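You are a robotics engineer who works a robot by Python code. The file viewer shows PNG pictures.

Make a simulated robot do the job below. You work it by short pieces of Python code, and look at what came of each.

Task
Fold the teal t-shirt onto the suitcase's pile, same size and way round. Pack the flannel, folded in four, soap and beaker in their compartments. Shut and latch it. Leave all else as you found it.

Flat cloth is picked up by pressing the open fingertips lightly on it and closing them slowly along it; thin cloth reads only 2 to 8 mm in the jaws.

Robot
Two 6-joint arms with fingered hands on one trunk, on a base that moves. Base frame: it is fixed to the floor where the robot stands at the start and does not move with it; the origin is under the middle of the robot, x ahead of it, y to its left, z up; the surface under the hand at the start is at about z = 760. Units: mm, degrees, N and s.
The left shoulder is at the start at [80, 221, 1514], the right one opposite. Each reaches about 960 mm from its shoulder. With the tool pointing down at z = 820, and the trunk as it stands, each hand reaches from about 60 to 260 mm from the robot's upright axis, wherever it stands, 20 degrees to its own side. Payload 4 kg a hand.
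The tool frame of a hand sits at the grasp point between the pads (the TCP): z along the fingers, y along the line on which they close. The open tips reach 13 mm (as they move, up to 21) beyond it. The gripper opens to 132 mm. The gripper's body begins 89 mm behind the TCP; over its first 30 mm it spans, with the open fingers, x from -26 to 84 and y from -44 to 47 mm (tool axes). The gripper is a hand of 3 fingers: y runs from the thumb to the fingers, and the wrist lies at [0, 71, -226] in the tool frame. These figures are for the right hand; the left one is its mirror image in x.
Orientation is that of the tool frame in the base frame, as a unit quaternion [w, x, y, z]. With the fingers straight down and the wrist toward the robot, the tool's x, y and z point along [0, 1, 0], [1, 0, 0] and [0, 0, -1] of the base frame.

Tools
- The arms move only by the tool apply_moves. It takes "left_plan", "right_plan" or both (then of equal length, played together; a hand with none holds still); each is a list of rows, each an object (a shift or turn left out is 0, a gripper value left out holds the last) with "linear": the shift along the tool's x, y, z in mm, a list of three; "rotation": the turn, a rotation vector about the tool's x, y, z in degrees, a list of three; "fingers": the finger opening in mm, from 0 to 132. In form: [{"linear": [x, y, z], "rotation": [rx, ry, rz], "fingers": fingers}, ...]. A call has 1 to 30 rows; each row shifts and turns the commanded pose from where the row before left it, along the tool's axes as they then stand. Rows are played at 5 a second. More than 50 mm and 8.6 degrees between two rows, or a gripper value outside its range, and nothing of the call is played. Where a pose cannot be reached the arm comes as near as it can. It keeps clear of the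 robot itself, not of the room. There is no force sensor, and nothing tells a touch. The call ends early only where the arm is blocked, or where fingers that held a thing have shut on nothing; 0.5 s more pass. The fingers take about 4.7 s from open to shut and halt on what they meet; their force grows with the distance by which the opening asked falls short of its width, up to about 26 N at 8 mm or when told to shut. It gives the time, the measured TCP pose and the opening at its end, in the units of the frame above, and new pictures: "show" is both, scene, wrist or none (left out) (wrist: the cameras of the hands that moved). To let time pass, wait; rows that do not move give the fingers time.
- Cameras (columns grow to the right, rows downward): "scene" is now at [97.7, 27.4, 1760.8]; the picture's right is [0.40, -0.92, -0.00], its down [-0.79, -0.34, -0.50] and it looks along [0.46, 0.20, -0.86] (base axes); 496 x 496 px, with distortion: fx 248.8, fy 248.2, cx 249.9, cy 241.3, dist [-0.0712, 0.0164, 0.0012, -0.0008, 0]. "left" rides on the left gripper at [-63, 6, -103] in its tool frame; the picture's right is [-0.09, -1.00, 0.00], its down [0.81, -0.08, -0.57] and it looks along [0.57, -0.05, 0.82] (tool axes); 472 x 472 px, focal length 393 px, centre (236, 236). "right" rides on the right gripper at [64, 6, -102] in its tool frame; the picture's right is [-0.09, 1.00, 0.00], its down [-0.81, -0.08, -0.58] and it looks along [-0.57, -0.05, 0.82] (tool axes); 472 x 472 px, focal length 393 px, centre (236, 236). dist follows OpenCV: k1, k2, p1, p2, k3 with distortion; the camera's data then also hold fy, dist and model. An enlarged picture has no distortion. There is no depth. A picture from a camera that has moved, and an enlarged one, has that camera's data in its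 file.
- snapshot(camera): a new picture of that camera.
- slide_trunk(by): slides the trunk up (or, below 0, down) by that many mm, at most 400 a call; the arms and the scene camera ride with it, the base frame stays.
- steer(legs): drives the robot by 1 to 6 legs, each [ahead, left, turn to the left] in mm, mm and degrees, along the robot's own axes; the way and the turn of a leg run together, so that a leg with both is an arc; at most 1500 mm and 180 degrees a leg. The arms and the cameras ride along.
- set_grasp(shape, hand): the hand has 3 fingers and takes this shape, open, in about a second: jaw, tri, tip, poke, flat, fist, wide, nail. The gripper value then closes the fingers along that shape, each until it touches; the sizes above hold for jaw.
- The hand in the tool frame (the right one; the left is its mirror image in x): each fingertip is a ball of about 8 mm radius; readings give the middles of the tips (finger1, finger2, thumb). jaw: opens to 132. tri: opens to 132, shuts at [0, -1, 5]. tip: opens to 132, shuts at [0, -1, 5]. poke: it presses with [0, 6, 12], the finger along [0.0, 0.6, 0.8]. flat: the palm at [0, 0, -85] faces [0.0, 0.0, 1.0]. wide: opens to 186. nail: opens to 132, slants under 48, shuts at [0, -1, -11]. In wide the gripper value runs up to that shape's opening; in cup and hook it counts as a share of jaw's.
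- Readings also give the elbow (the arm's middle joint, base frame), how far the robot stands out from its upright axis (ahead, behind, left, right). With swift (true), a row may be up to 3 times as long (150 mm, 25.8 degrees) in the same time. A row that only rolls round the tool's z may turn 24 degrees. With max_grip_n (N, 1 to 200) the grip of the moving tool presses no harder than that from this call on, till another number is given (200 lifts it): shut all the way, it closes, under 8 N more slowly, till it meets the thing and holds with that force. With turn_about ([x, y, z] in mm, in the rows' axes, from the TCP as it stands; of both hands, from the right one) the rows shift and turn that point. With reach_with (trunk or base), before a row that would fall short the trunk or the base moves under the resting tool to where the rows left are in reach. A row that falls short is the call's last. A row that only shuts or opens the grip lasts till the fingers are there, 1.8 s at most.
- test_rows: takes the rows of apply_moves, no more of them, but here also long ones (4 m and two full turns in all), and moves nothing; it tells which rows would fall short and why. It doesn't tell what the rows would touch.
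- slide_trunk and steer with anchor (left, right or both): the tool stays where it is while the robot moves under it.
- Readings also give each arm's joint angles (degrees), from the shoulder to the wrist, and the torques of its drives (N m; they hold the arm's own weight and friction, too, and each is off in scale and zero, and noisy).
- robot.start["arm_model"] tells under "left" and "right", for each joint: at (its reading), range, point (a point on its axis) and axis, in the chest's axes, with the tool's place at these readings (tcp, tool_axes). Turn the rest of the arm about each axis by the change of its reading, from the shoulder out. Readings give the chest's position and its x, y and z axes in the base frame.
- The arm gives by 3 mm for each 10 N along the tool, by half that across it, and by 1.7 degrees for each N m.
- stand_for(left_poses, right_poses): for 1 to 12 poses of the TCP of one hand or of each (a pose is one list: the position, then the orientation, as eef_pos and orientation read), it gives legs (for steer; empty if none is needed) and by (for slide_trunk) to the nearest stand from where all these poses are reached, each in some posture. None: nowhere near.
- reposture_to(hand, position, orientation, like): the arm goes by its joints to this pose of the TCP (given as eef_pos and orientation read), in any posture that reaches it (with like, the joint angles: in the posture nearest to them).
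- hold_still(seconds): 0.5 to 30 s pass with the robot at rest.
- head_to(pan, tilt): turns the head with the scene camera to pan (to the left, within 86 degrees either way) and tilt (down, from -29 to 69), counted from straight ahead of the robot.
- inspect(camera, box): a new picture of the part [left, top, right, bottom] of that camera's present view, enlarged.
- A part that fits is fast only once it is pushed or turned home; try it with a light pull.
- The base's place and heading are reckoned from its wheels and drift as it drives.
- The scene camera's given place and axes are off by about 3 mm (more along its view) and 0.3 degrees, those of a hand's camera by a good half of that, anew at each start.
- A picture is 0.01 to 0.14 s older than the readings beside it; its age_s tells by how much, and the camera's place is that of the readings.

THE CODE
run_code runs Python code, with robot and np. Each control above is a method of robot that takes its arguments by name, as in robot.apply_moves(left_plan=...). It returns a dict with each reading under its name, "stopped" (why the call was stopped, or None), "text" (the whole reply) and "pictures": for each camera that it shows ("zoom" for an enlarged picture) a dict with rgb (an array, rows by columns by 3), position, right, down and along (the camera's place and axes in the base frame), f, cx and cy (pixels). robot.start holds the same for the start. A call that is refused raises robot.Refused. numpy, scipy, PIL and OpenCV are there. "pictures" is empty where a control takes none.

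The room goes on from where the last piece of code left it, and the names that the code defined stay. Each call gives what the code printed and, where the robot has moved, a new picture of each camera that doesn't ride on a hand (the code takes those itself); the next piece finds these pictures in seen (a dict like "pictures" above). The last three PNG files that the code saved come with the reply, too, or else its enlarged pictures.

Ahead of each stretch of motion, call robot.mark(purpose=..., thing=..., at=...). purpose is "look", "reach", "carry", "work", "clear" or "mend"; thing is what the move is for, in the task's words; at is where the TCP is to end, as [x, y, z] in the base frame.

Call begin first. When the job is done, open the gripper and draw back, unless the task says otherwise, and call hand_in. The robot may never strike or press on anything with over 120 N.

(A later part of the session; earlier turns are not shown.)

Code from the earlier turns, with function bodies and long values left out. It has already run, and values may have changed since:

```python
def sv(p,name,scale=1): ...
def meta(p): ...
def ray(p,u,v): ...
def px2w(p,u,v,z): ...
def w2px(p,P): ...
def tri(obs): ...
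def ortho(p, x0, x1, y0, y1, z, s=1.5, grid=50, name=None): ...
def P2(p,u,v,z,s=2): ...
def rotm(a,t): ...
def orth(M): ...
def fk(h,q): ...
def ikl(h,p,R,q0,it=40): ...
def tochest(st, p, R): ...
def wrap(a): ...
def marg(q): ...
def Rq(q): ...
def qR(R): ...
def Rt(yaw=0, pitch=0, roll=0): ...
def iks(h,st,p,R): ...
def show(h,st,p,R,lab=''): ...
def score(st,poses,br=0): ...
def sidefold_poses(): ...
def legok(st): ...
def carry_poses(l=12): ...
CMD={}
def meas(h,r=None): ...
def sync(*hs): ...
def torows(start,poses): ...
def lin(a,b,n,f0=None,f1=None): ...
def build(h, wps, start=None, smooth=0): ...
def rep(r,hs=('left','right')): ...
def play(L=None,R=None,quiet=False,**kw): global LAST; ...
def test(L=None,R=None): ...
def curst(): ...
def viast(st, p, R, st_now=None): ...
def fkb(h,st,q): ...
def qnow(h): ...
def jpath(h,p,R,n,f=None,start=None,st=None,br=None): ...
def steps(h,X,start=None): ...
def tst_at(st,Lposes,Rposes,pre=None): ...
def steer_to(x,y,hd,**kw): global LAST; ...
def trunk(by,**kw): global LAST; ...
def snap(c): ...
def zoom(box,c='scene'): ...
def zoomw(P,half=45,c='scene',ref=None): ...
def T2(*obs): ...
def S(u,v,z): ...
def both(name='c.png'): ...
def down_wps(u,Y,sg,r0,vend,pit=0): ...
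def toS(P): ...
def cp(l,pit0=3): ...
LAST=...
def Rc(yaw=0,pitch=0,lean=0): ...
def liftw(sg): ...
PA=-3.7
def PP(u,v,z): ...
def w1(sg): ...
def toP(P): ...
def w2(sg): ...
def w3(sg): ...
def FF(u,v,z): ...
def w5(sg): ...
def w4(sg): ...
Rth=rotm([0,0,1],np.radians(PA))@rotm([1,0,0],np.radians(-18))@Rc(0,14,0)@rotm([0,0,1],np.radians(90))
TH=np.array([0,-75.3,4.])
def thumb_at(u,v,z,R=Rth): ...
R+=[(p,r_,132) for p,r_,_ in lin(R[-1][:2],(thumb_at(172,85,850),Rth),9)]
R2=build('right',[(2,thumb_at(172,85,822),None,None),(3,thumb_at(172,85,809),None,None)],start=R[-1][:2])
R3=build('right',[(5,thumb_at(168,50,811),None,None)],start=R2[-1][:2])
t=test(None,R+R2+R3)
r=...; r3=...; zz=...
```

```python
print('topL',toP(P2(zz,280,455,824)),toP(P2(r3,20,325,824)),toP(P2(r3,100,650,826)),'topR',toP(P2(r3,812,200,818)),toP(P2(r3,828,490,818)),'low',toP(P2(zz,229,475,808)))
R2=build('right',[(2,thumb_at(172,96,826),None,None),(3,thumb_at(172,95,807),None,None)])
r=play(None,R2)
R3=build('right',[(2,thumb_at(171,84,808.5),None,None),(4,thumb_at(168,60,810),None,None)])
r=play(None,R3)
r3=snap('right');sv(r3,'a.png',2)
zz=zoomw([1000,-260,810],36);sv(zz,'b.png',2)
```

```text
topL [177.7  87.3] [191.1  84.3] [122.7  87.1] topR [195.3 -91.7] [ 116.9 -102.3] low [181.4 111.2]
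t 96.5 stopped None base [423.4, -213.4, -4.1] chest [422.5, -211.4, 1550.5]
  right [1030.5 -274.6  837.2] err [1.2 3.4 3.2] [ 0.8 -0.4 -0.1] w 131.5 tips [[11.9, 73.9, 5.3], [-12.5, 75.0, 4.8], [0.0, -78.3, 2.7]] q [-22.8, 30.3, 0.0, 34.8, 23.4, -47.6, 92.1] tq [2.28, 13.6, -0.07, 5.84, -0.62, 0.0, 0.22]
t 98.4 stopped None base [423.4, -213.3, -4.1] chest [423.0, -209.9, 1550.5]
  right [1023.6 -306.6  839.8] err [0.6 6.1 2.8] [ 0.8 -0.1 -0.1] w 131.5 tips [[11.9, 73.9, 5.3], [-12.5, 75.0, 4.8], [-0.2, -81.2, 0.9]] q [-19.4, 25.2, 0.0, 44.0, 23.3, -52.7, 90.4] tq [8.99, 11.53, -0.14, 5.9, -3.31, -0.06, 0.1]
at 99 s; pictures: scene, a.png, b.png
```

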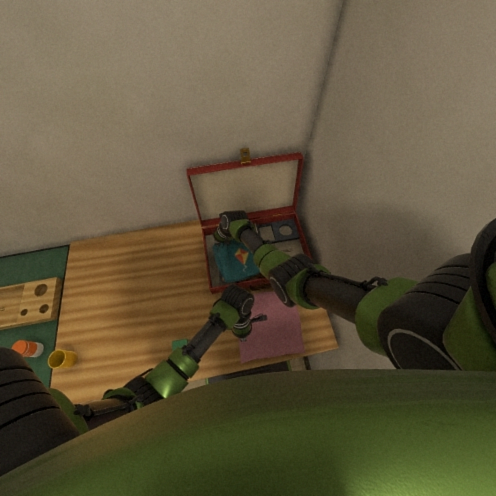

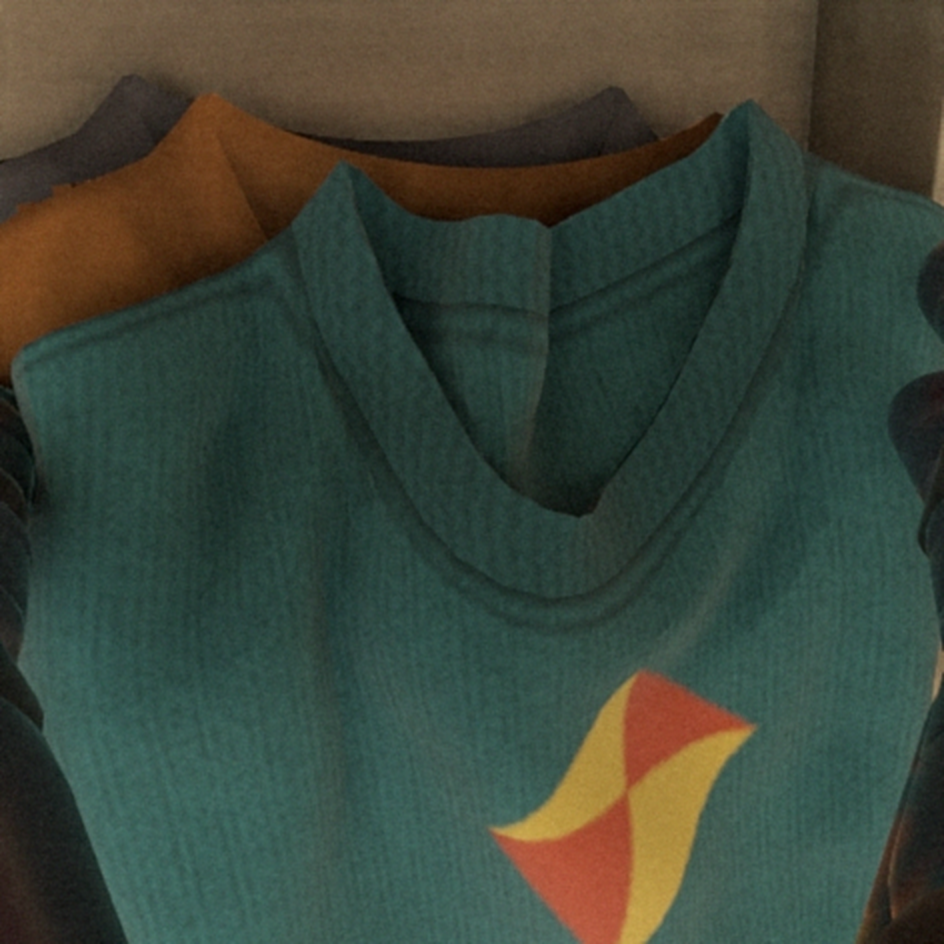

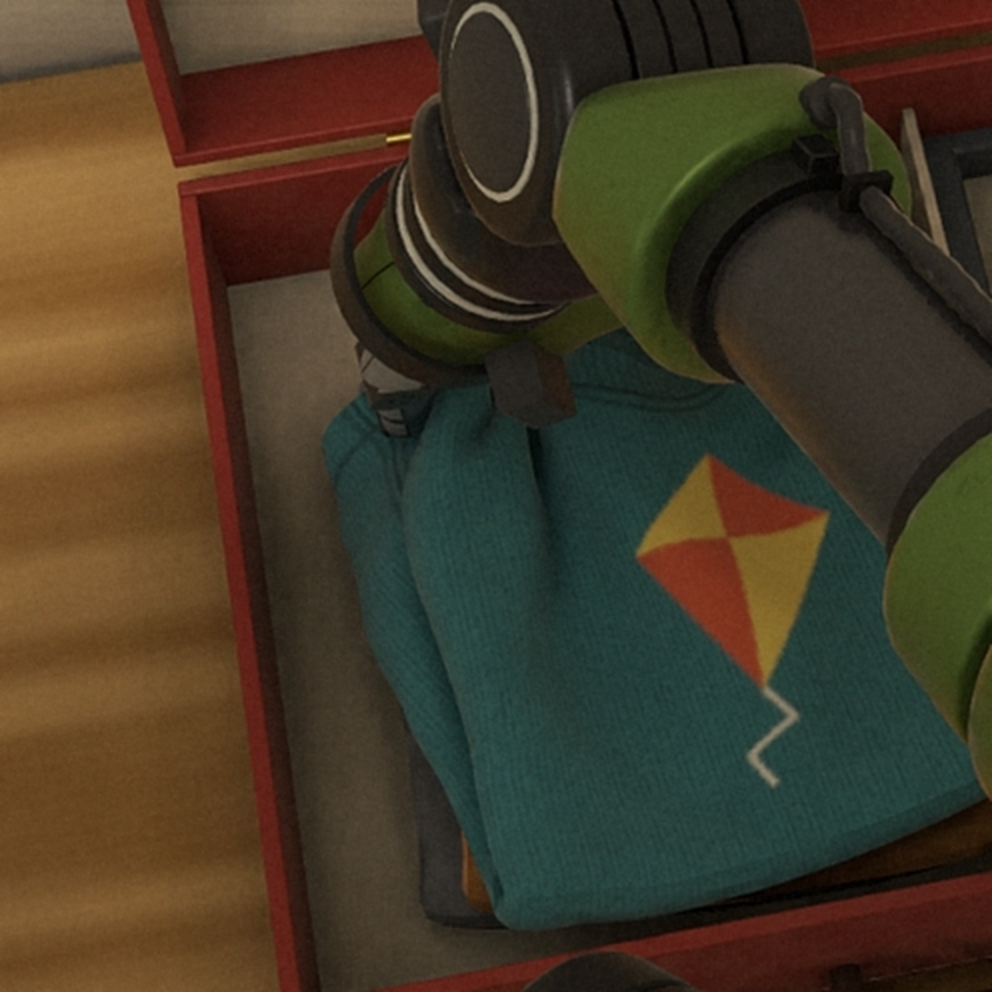

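```python
robot.mark(purpose='mend',thing='teal t-shirt',at=list(PP(175,0,890)))
R=build('right',[(1,thumb_at(168,68,815),None,None),(2,thumb_at(168,72,848),None,None),(4,PP(150,0,905),Rc(PA,12,0)@rotm([0,0,1],np.radians(90)),None)])
r=play(None,R)
r3=snap('right');sv(r3,'a.png',2)
zz=zoomw([980,-300,810],48);sv(zz,'b.png',2);ortho(zz,820,1140,-460,-140,820,s=2.8,name='c.png');
```

```text
t 101.5 stopped None base [423.4, -213.4, -4.1] chest [423.2, -212.6, 1550.4]
  right [1006.3 -301.4  905. ] err [-0.4 -0.2  0. ] [ 0.  -0.3  0.1] w 130.7 tips [[11.9, 73.9, 5.3], [-12.5, 75.0, 4.8], [-0.6, -74.7, 4.1]] q [-12.8, 15.5, 0.0, 68.6, 39.7, -68.2, 87.5] tq [0.04, 14.25, -0.04, 10.91, 0.97, 0.18, 0.09]
at 102 s; pictures: scene, a.png, b.png, c.png
```

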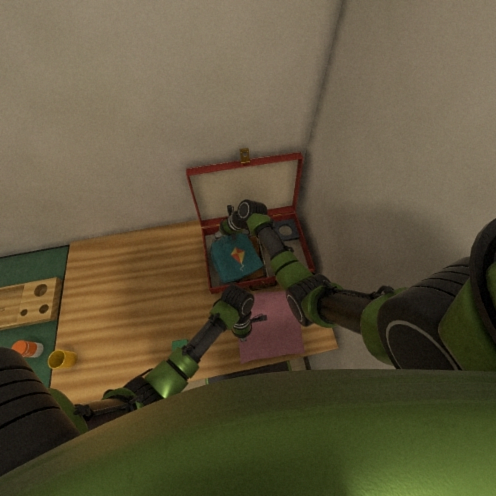

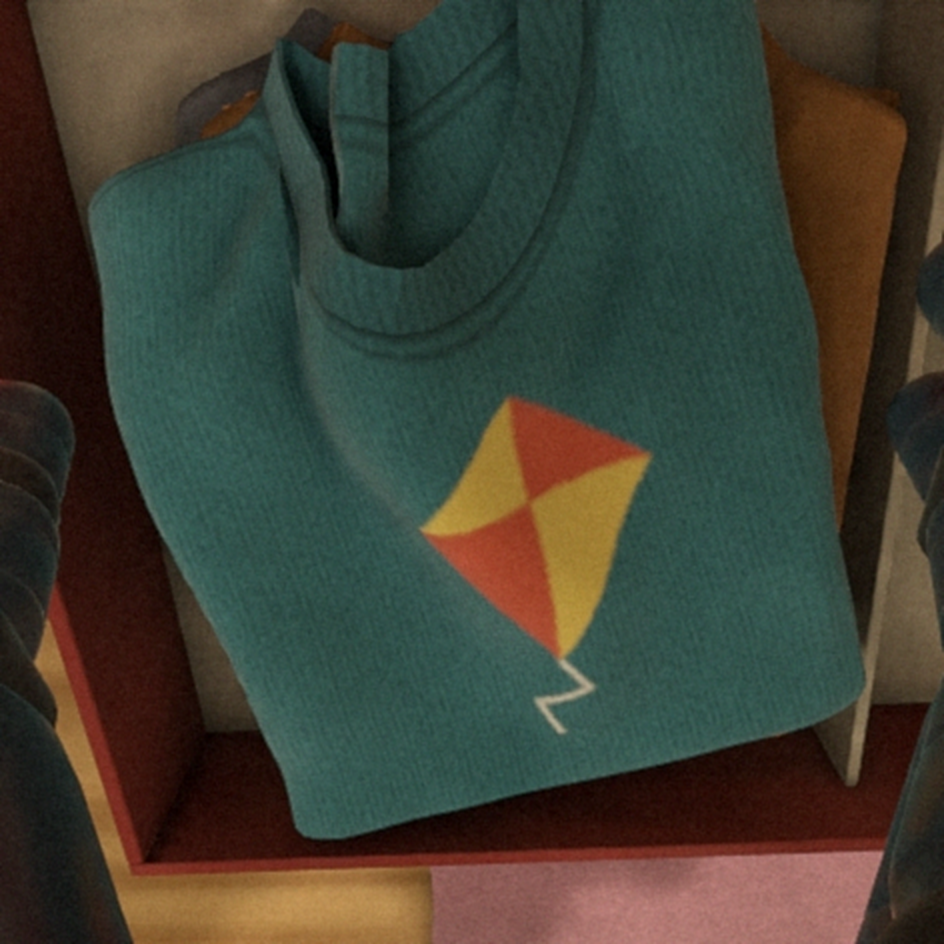

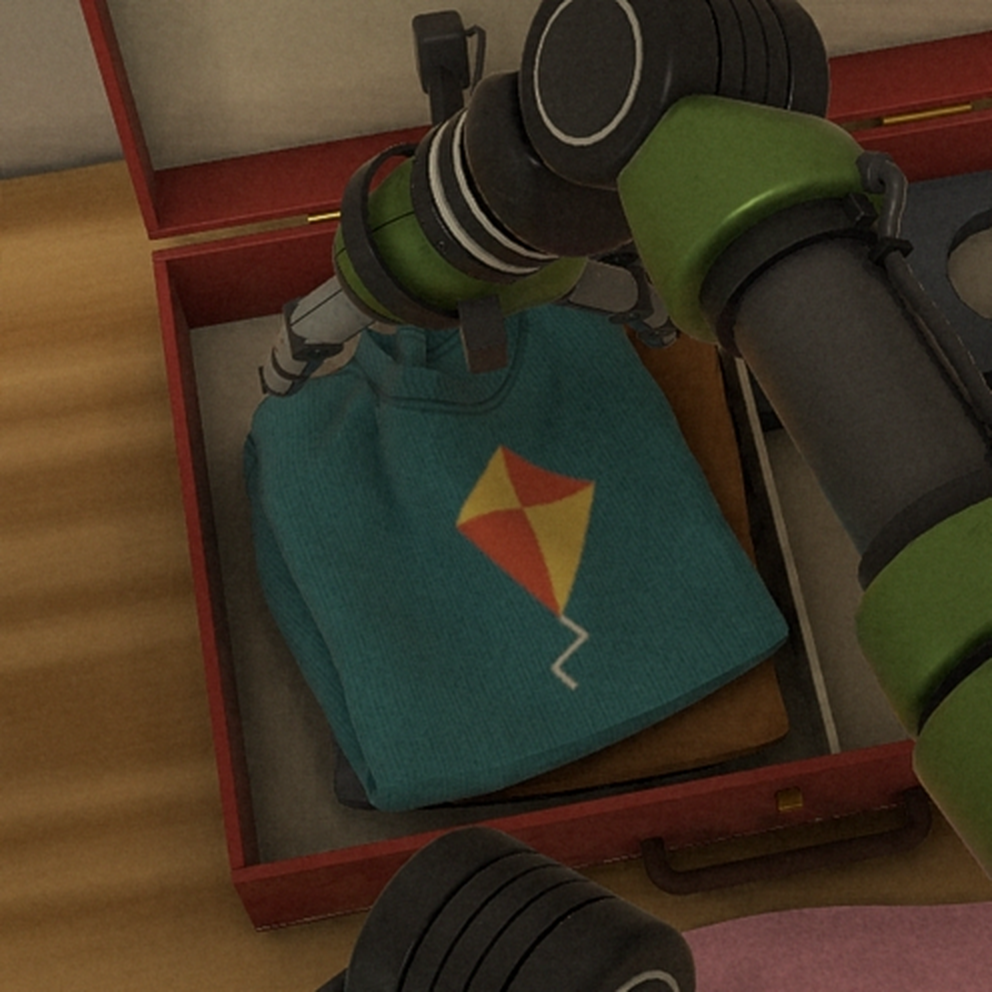

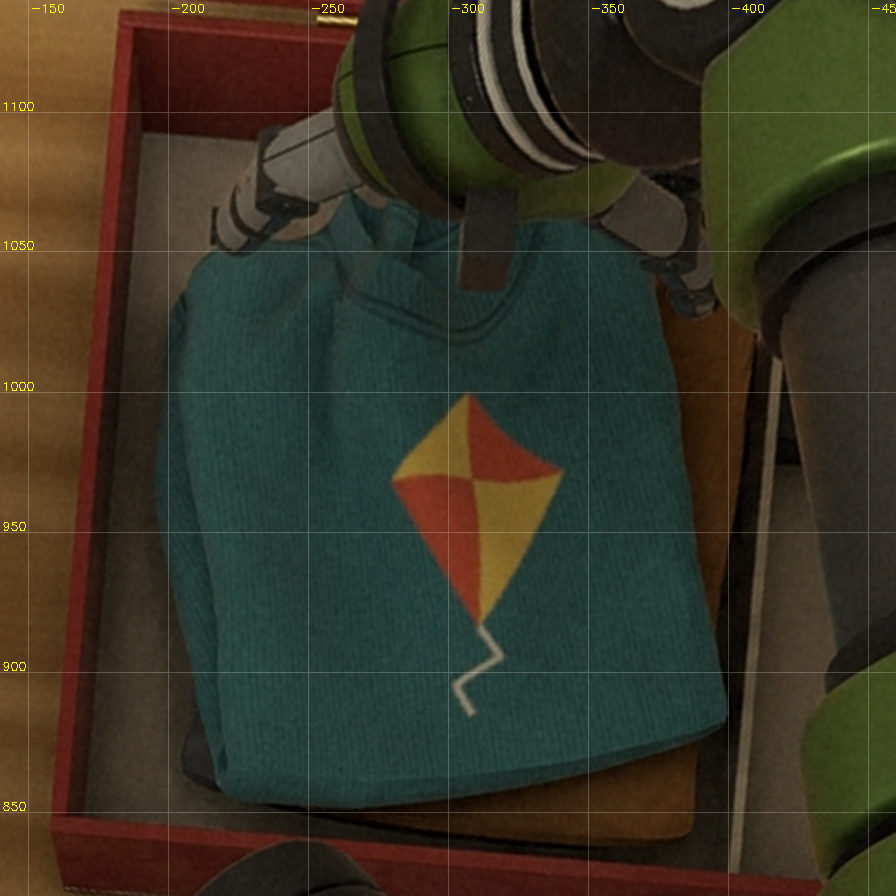

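```python
zz2=zoomw([980,-300,810],48);print('still moving?',np.abs(zz2['rgb'].astype(int)-zz['rgb']).mean())
for lab,A,B in [('kite top',(501,445),(511,397)),('kite L',(457,524),(421,531)),('kite R',(595,482),(652,455)),('kite bot',(558,615),(563,660)),('tail',(576,687),(563,733)),('NR',(788,632),(864,690)),('NL',(375,800),(303,833)),('collarL',(360,332),(281,38)),('ruck',(425,335),(388,50)),('neck low',(445,412),(400,357)),('shL',(256,410),(92,200))]:
    X,e=T2((zz,*A),(r3,*B));print(lab,X,toP(X),e)
print('orange FR',toP(P2(r3,905,122,798)),'orange NR',toP(P2(zz,787,735,798)),'orange N',toP(P2(zz,600,785,798)),'dark NL',toP(P2(zz,340,800,782)),'dark FL',toP(P2(r3,180,105,782)),'dark collar',toP(P2(r3,312,10,782)),'or collar',toP(P2(r3,342,24,795)))
print('teal right edge',[toP(P2(r3,u,v,820)) for u,v in [(757,0),(790,240),(835,500),(864,690)]])
print('teal left edge',[toP(P2(zz,u,v,812)) for u,v in [(245,450),(256,570),(310,690),(372,800)]])
print('front wall inner',toP(P2(zz,835,752,830)),toP(P2(zz,250,868,830)))
```

```text
still moving? 2.1853619276795007
kite top [ 990.9 -307.1  837.4] [134.6  -6.9] 1.4
kite L [ 959.7 -280.   839.5] [101.7  18.1] 0.8
kite R [ 967.4 -341.   828.8] [113.4 -42.3] 0.8
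kite bot [ 911.3 -310.6  834. ] [ 55.4 -15.6] 2.2
tail [ 881.1 -308.7  829. ] [ 25.2 -15.6] 0.4
NR [ 881.5 -398.9  825.2] [  31.4 -105.6] 0.6
NL [ 855.8 -221.2  832.4] [-5.7 70.1] 2.5
collarL [1078.2 -263.9  805. ] [219.   41.8] 2.3
ruck [1071.3 -290.   801.9] [213.8  15.3] 1.2
neck low [1006.9 -286.   849. ] [149.2  15.2] 2.3
shL [1049.4 -210.7  812.4] [186.8  93. ] 0.4
orange FR [ 186.4 -112.2] orange NR [ -2.5 -97.8] orange N [ -6.8 -17.9] dark NL [15.6 87.6] dark FL [207.9  76.5] dark collar [227.   36.6] or collar [221.3  27.2]
teal right edge [array([214.3, -67.1]), array([163. , -77.5]), array([ 92.4, -94.2]), array([  27.1, -108.6])]
teal left edge [array([168.9, 100.7]), array([112.1, 104.3]), array([54.1, 90.5]), array([ 2.1, 73.6])]
front wall inner [ -24.6 -110.4] [-21.1 123.9]
at 102 s; pictures: 206_zoom.png
```

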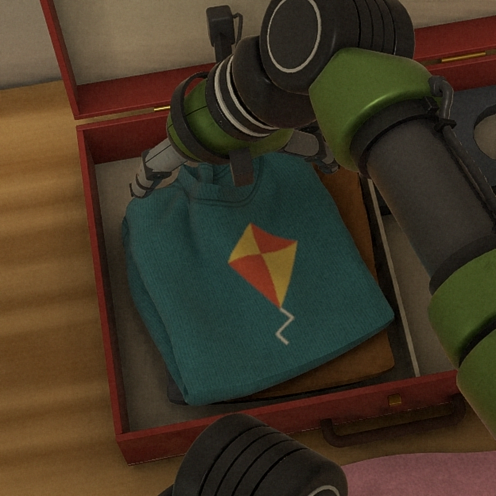

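```python
Rp=Rc(PA+11,13,0)
THo=np.array([0,-27.5,4.]);FNo=np.array([0,27,5.])
pT=PP(14.5,-88,809.5)-Rp@THo
print('TCP',pT,toP(pT),'fingers',pT+Rp@FNo,toP(pT+Rp@FNo))
robot.mark(purpose='mend',thing='teal t-shirt',at=list(pT))
R=build('right',[(12,pT+[2,0,55],Rp,38),(2,pT+[1,0,15],None,None),(3,pT,None,None)],smooth=1)
print(steps('right',R),[round(marg(iks('right',curst(),x[0],x[1])[0])) for x in R])
t=test(None,R)
if 'every row' in t['text']:
    r=play(None,R)
    r3=snap('right');sv(r3,'a.png',2)
    zz=zoomw([960,-300,810],48);sv(zz,'b.png',2)
```

```text
TCP [ 891.5 -377.   819.6] [ 39.9 -83.1] fingers [ 918.7 -373.5  820.8] [ 66.8 -77.8]
(np.float64(16.3), np.float64(8.4)) [40, 35, 30, 25, 20, 16, 13, 10, 7, 5, 4, 4, 7, 10, 12, 13, 14]
every row is in reach
right fingertips at the last pose, as now bent (base frame): [[963.0, -355.0, 832.0], [966.0, -379.0, 832.0], [820.0, -385.0, 799.0]]
t 105.7 stopped None base [423.4, -213.4, -4.1] chest [420.4, -211.8, 1550.6]
  right [ 891.9 -377.3  827.8] err [ 0.4 -0.3  8.2] [-0.3  0.5 -0.2] w 35.7 tips [[12.2, 27.3, 5.0], [-12.4, 26.7, 5.2], [-0.1, -23.1, 2.1]] q [-12.8, 11.8, 0.0, 62.7, 0.5, -102.0, 1.5] tq [-2.3, 3.55, -0.08, 2.48, 0.94, 0.77, -0.04]
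at 107 s; pictures: scene, a.png, b.png
```

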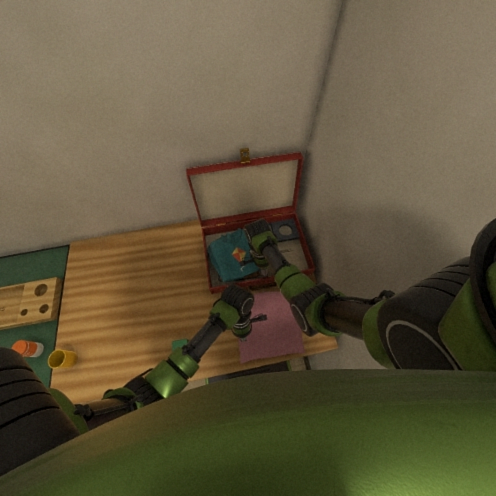

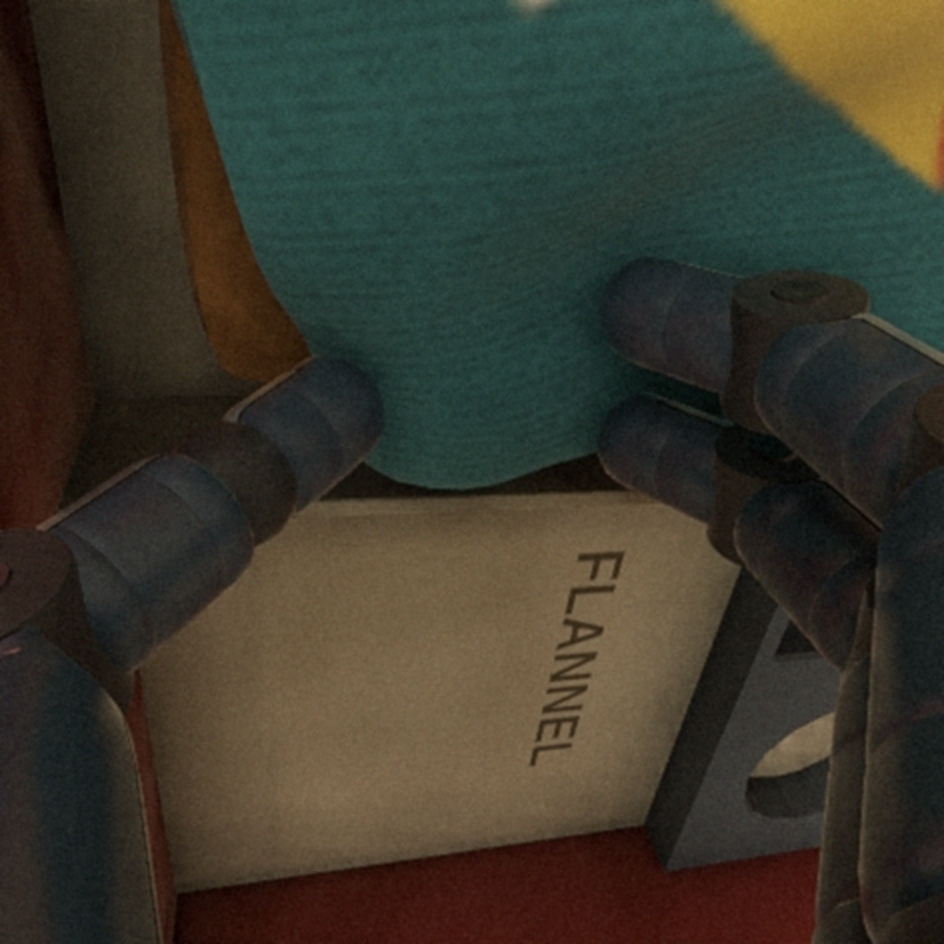

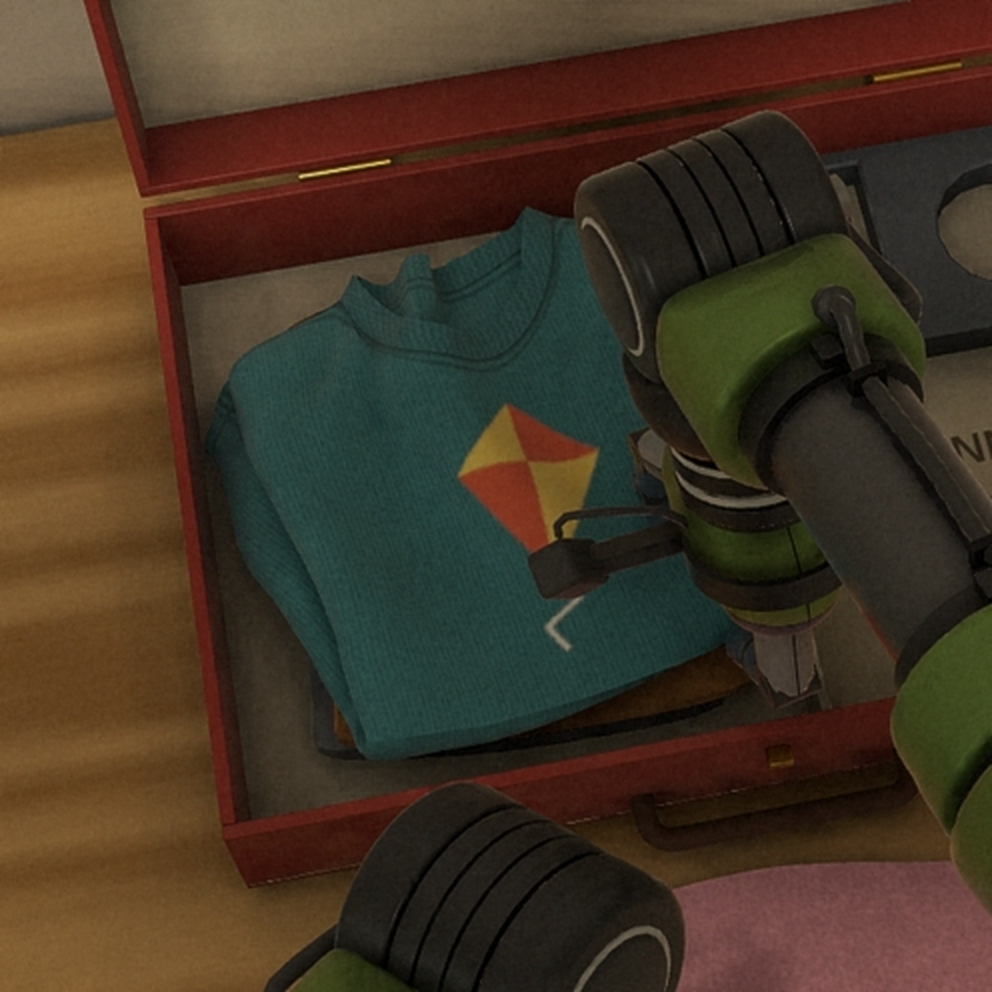

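```python
ortho(zz,820,1140,-460,-140,820,s=2.8,name='a.png')
for lab,u,v,z in [('low corner',205,445,808),('low edge',243,560,808),('low edge2',320,675,808),('top shL',232,375,822),('top L',290,550,828),('NL',362,750,822),('collarL',356,275,812),('collarR',527,208,815),('orange NL',338,735,798),('orange N',650,705,798),('dark NL',320,750,782),('dark N',650,728,780)]:
    print(lab,toP(P2(zz,u,v,z)))
print('orange NR',toP(P2(r3,225,372,798)),toP(P2(r3,165,50,798)),'teal corner',toP(P2(r3,400,480,822)),toP(P2(r3,180,20,820)))
p,Rr=meas('right');print([ (toP(p+Rr@np.array(t)),round((p+Rr@np.array(t))[2],1)) for t in LAST['right_fingertips']])
```

```text
low corner [155.7 116.7]
low edge [ 99.1 108.6]
low edge2 [41.5 85.2]
top shL [179.1  99.6]
top L [90.3 87.6]
NL [ 1.1 73.2]
collarL [222.   39.5]
collarR [237.7 -41. ]
orange NL [18.2 82.6]
orange N [  3.1 -44.9]
dark NL [19.2 91.7]
dark N [ -0.5 -44.2]
orange NR [  4.5 -88.2] [  0.3 -38.3] teal corner [ 32.3 -96.5] [  4.6 -32.7]
[(array([ 65.3, -66.2]), np.float64(828.8)), (array([ 69.4, -90.5]), np.float64(828.5)), (array([ 18.7, -87.6]), np.float64(820.8))]
at 107 s; pictures: a.png
```

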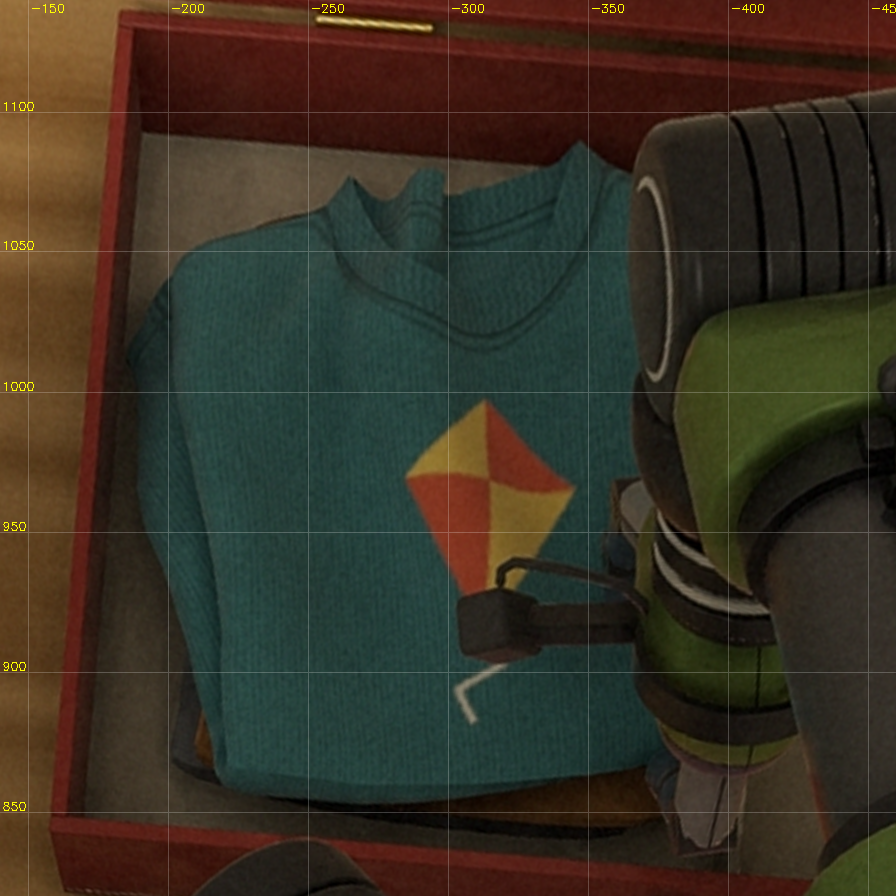

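```python
Rp2=Rc(PA+11,8,0)
p0=CMD['right'][0].copy()
R=build('right',[(1,p0+[0,0,4],None,None),(7,PP(27,-85,824),Rp2,0),(2,None,None,0)])
r=play(None,R)
r3=snap('right');sv(r3,'a.png',2)
R=build('right',[(3,PP(25,-84,850),Rc(PA+7,12,0),None)])
r=play(None,R)
r4=snap('right');sv(r4,'b.png',2)
zz=zoomw([960,-300,810],48);ortho(zz,820,1140,-460,-140,820,s=2.8,name='c.png');
```

```text
t 109.2 stopped None base [423.5, -213.4, -4.1] chest [423.1, -212.0, 1550.5]
  right [ 881.9 -377.1  827.1] err [3.4 1.  3.1] [-0.1 -0.6 -0.3] w 17.1 tips [[11.6, 12.6, 3.1], [-11.9, 11.2, 3.4], [-0.1, -7.5, -0.9]] q [-13.0, 12.6, 0.0, 61.2, 0.8, -105.2, 1.8] tq [-0.94, 6.02, -0.08, 4.04, 0.23, -0.98, 0.21]
t 110.7 stopped None base [423.4, -213.4, -4.1] chest [423.1, -212.5, 1550.4]
  right [ 876.  -376.6  850. ] err [-0.5  0.3  0. ] [ 0.  -0.  -0.4] w 13.3 tips [[12.4, 9.1, 4.0], [-11.9, 9.8, 4.2], [0.2, -8.5, -0.5]] q [-13.0, 7.7, 0.0, 72.2, 2.8, -107.6, 5.9] tq [-0.9, 10.65, -0.05, 9.77, 0.11, -0.21, 0.14]
at 111 s; pictures: scene, a.png, b.png, c.png
```

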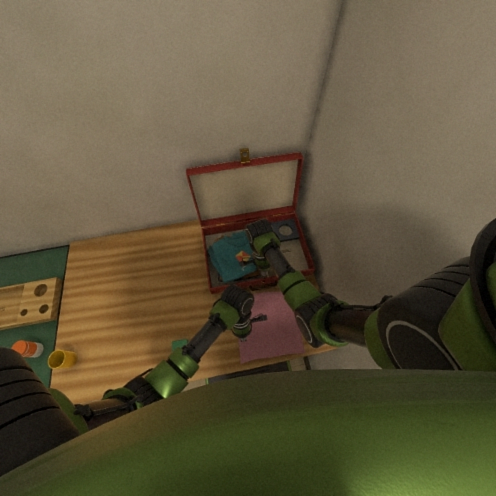

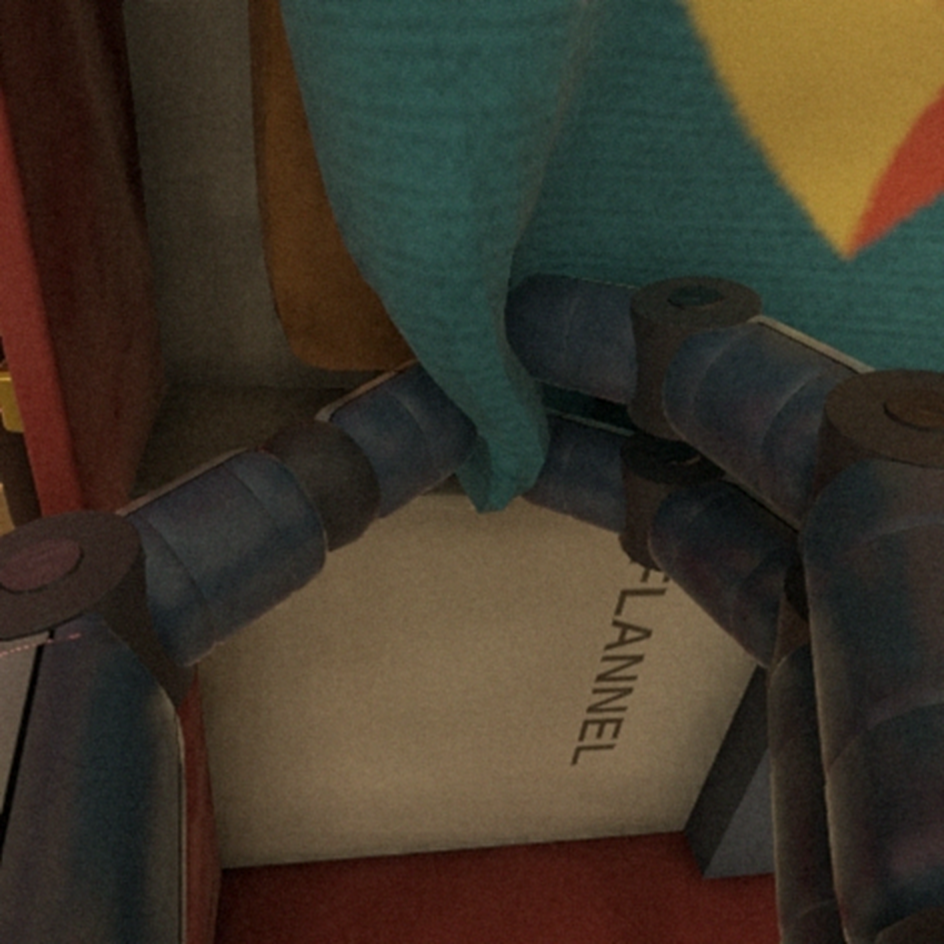

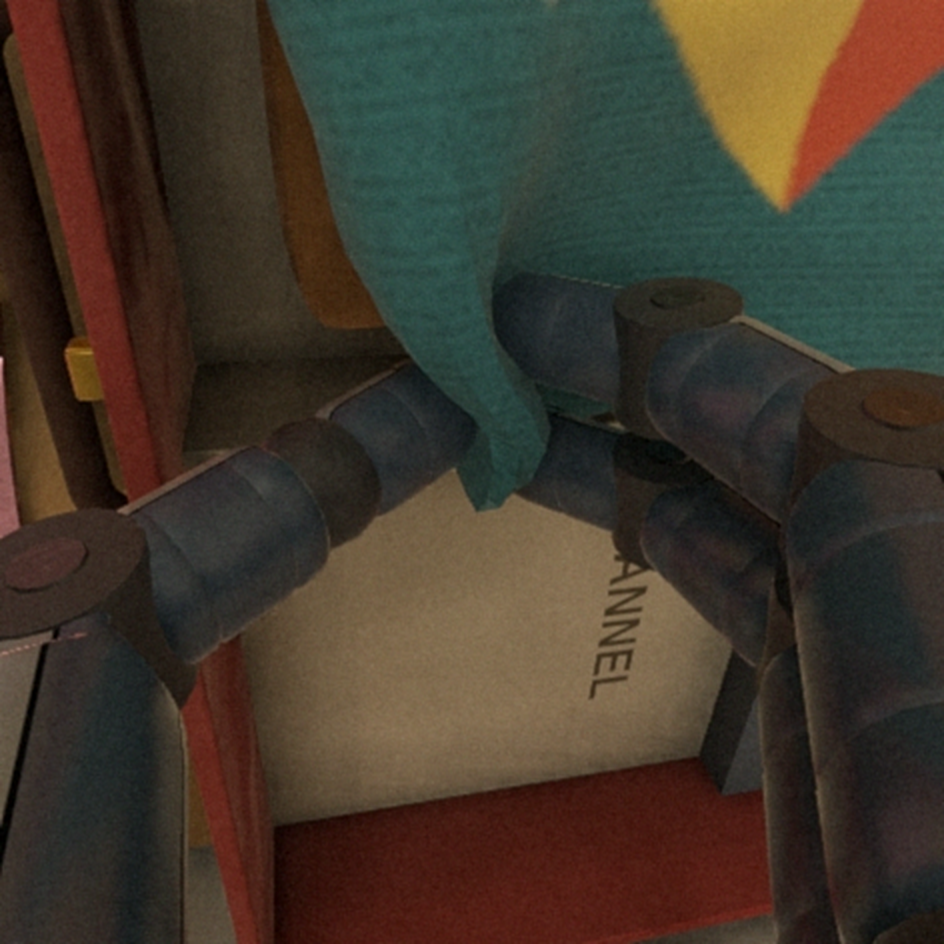

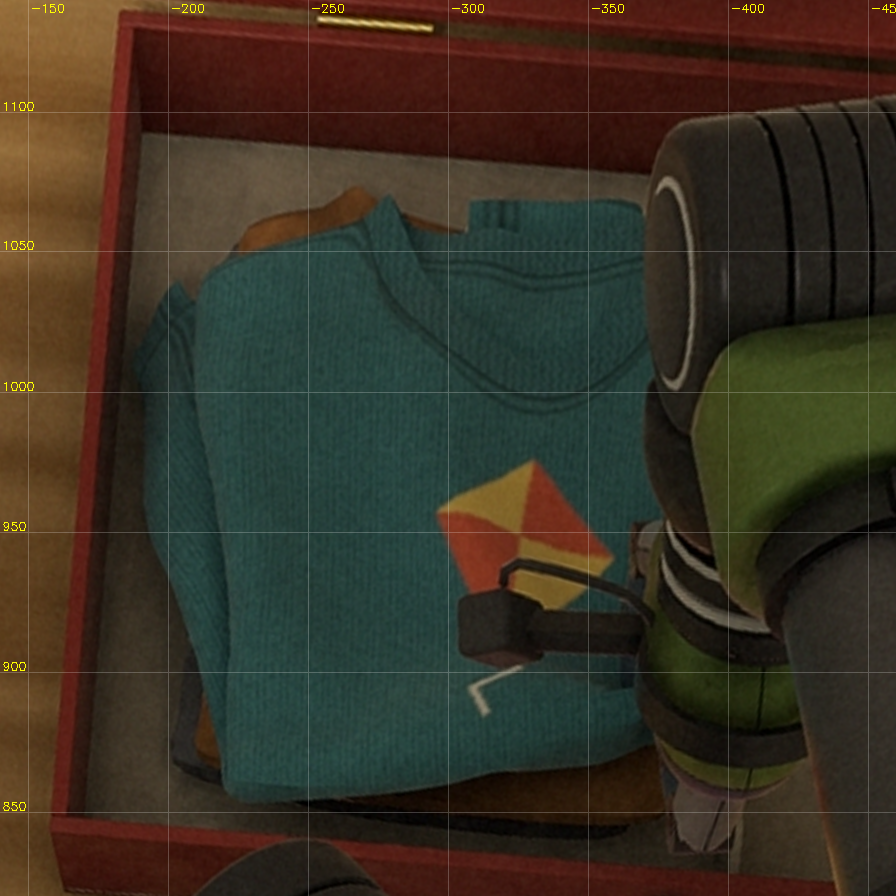

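```python
robot.mark(purpose='mend',thing='teal t-shirt',at=list(PP(160,-85,885)))
R=build('right',[(2,PP(30,-78,838),None,None),(4,PP(30,-78,842),None,32),(2,PP(30,-78,878),Rc(PA,16,0),36)])
r=play(None,R)
def Ry(sg,pitch=0,roll=0,yaw=None):  # closing across; sg=+1 left hand, -1 right hand
    yaw=PA if yaw is None else yaw
    return rotm([0,0,1],np.radians(yaw))@rotm([1,0,0],np.radians(roll))@Rc(0,pitch,0)@rotm([0,0,1],np.radians(-sg*90))
print(Ry(1).T,Ry(-1).T)
zz=zoomw([960,-300,810],48);sv(zz,'a.png',2);ortho(zz,820,1140,-460,-140,820,s=2.8,name='c.png');
for st in [curst(),(470,-200,-4,1546),(470,-200,-4,1500)]:
    print(st)
    for h,sg,v in (('left',1,55),('right',-1,-90)):
        show(h,st,PP(170,v,826),Ry(sg,6),'pinch');show(h,st,PP(150,v,1290),Ry(sg,55),'top')
```

```text
t 113.0 stopped None base [423.4, -213.4, -4.1] chest [422.9, -212.3, 1550.4]
  right [ 881.6 -370.9  878.1] err [-0.3  0.4  0.1] [-0.3  0.1 -0.1] w 35.0 tips [[12.1, 25.3, 5.2], [-12.6, 26.2, 5.2], [0.2, -26.2, 3.5]] q [-14.0, 4.9, 0.0, 80.6, 5.4, -108.7, 14.2] tq [0.3, 10.68, -0.35, 9.51, 0.39, -0.14, 0.22]
[[-1.   0.1  0. ]
 [ 0.1  1.   0. ]
 [ 0.   0.  -1. ]] [[ 1.  -0.1  0. ]
 [-0.1 -1.   0. ]
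 [ 0.   0.  -1. ]]
(423.4, -213.4, -4.1, 1546.4)
pinch left [-16.  37.  19.  51. -50.  73.] m 17 alt m 17 elbow [ 764.  -85. 1271.] wrist [1011. -175. 1050.]
top left [-24.   9. 130.  19. -78. 101.] m 17 alt m 3 elbow [ 610.  -44. 1183.] wrist [ 831. -164. 1419.]
pinch right [ -1.  28.  35.  45. -65.  69.] m 33 alt m 29 elbow [ 703. -447. 1236.] wrist [ 993. -461. 1050.]
top right [ -2.   6. 135.  39. -86.  88.] m 12 alt m 12 elbow [ 567. -440. 1178.] wrist [ 812. -450. 1419.]
(470, -200, -4, 1546)
pinch left [-19.  23.  45.  44. -56.  86.] m 43 alt m 28 elbow [ 735.  -55. 1216.] wrist [1011. -175. 1050.]
top left [-31.   5. 136.  14. -78. 105.] m 11 alt m -2 elbow [ 629.  -24. 1177.] wrist [ 831. -164. 1419.]
pinch right [  1.  17.  54.  43. -72.  72.] m 43 alt m 27 elbow [ 684. -436. 1199.] wrist [ 993. -461. 1050.]
top right [  1.  -0. 143.  41. -89.  88.] m 4 alt m 4 elbow [ 575. -427. 1171.] wrist [ 812. -450. 1419.]
(470, -200, -4, 1500)
pinch left [-19.  18.  60.  40. -64.  94.] m 51 alt m 24 elbow [ 711.  -45. 1157.] wrist [1011. -175. 1050.]
top left [-31.  12. 138.  13. -87. 107.] m 9 alt m -3 elbow [ 663.  -48. 1142.] wrist [ 831. -164. 1419.]
pinch right [  1.  14.  67.  41. -79.  79.] m 36 alt m 25 elbow [ 663. -434. 1145.] wrist [ 993. -461. 1050.]
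top right [  1.   7. 145.  42. -96.  94.] m 2 alt m 2 elbow [ 622. -432. 1133.] wrist [ 812. -450. 1419.]
at 113 s; pictures: scene, a.png, c.png
```

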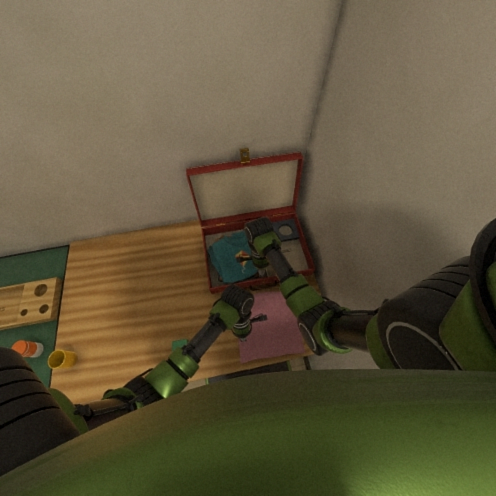

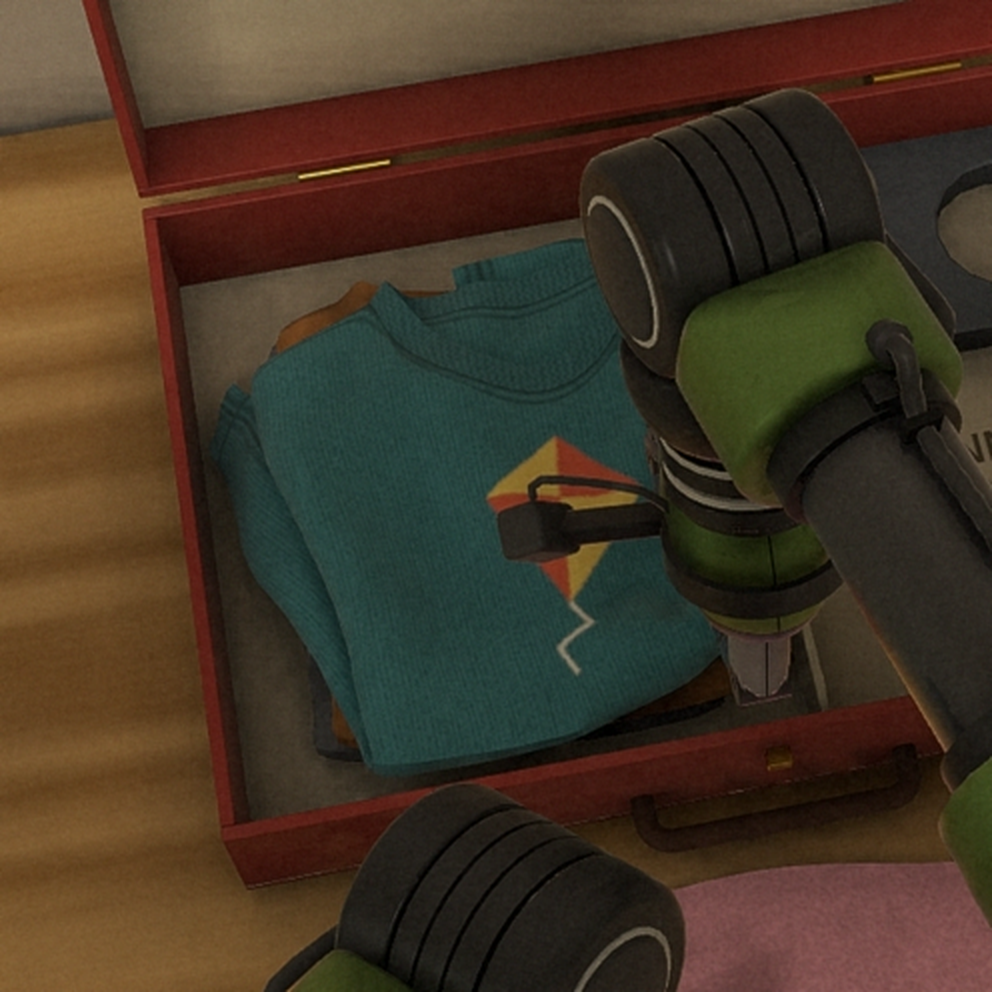

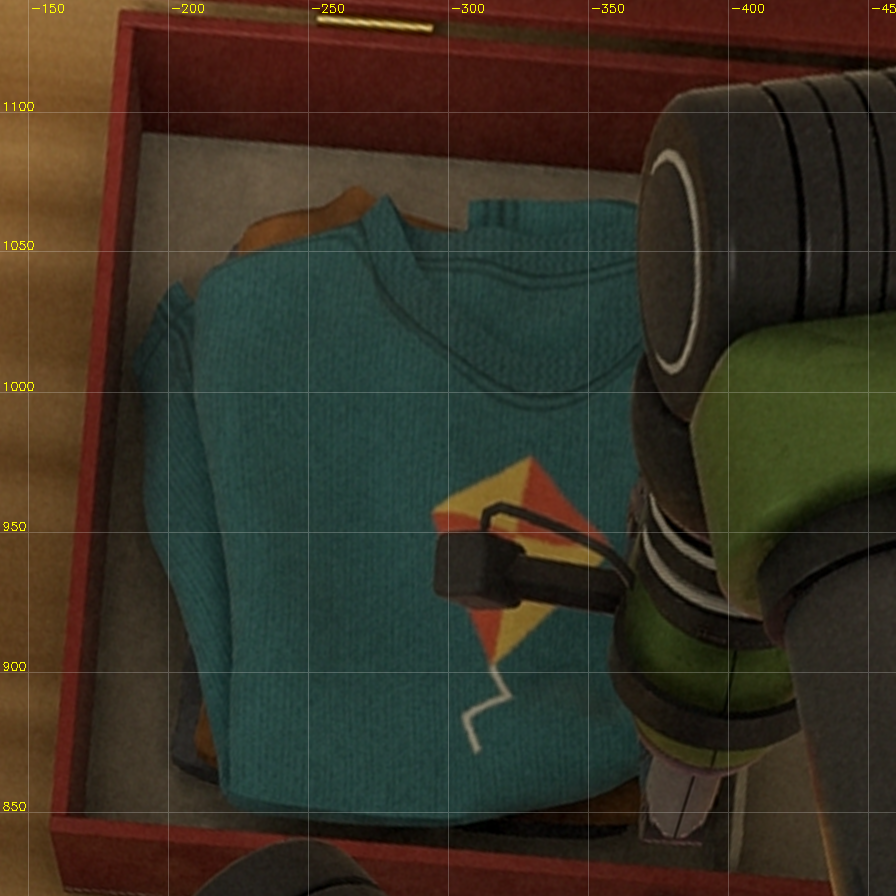

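```python
robot.mark(purpose='mend',thing='teal t-shirt',at=list(PP(165,58,885)))
L=build('left',[(4,[760,-225,905],Rt(20,18,0),None),(9,PP(168,60,890),Ry(1,12),36)],smooth=1)
R=build('right',[(4,PP(70,-90,895),Rt(-32,16,0),None),(9,PP(158,-98,890),Ry(-1,8),40)],smooth=1)
print(steps('left',L),steps('right',R))
t=test(L,R)
if 'every row' in t['text']:
    r=play(L,R)
    l3,r3=both()
    zz=zoomw([980,-300,810],48);sv(zz,'a.png',2)
```

```text
(np.float64(29.9), np.float64(7.4)) (np.float64(11.3), np.float64(7.1))
every row is in reach
left fingertips at the last pose, as now bent (base frame): [[1043.0, -213.0, 888.0], [1020.0, -211.0, 883.0], [1028.0, -271.0, 886.0]]
right fingertips at the last pose, as now bent (base frame): [[1019.0, -426.0, 887.0], [995.0, -424.0, 884.0], [1011.0, -372.0, 886.0]]
t 116.3 stopped None base [423.4, -213.4, -4.1] chest [424.9, -212.8, 1550.4]
  left [1028.8 -240.5  890.6] err [0.3 2.  0.6] [-0.3  0.2  0.3] w 35.5 tips [[-12.4, 26.2, 5.0], [11.3, 25.9, 5.4], [0.1, -27.2, 3.1]] q [-15.4, 20.5, 0.0, 58.9, 40.6, -62.3, 88.0] tq [0.9, 13.12, -0.54, 7.4, 0.5, 0.15, -0.19]
  right [1008.3 -399.5  890.6] err [-0.  -0.   0.6] [ 0.2  0.1 -0.1] w 38.0 tips [[12.5, 26.6, 4.6], [-12.2, 27.4, 5.2], [-0.1, -29.5, 3.6]] q [-0.8, 18.5, 0.0, 62.5, 41.4, -76.8, 79.0] tq [-0.41, 14.67, 0.0, 10.49, 1.0, 0.15, 0.05]
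at 116 s; pictures: scene, c.png, a.png
```

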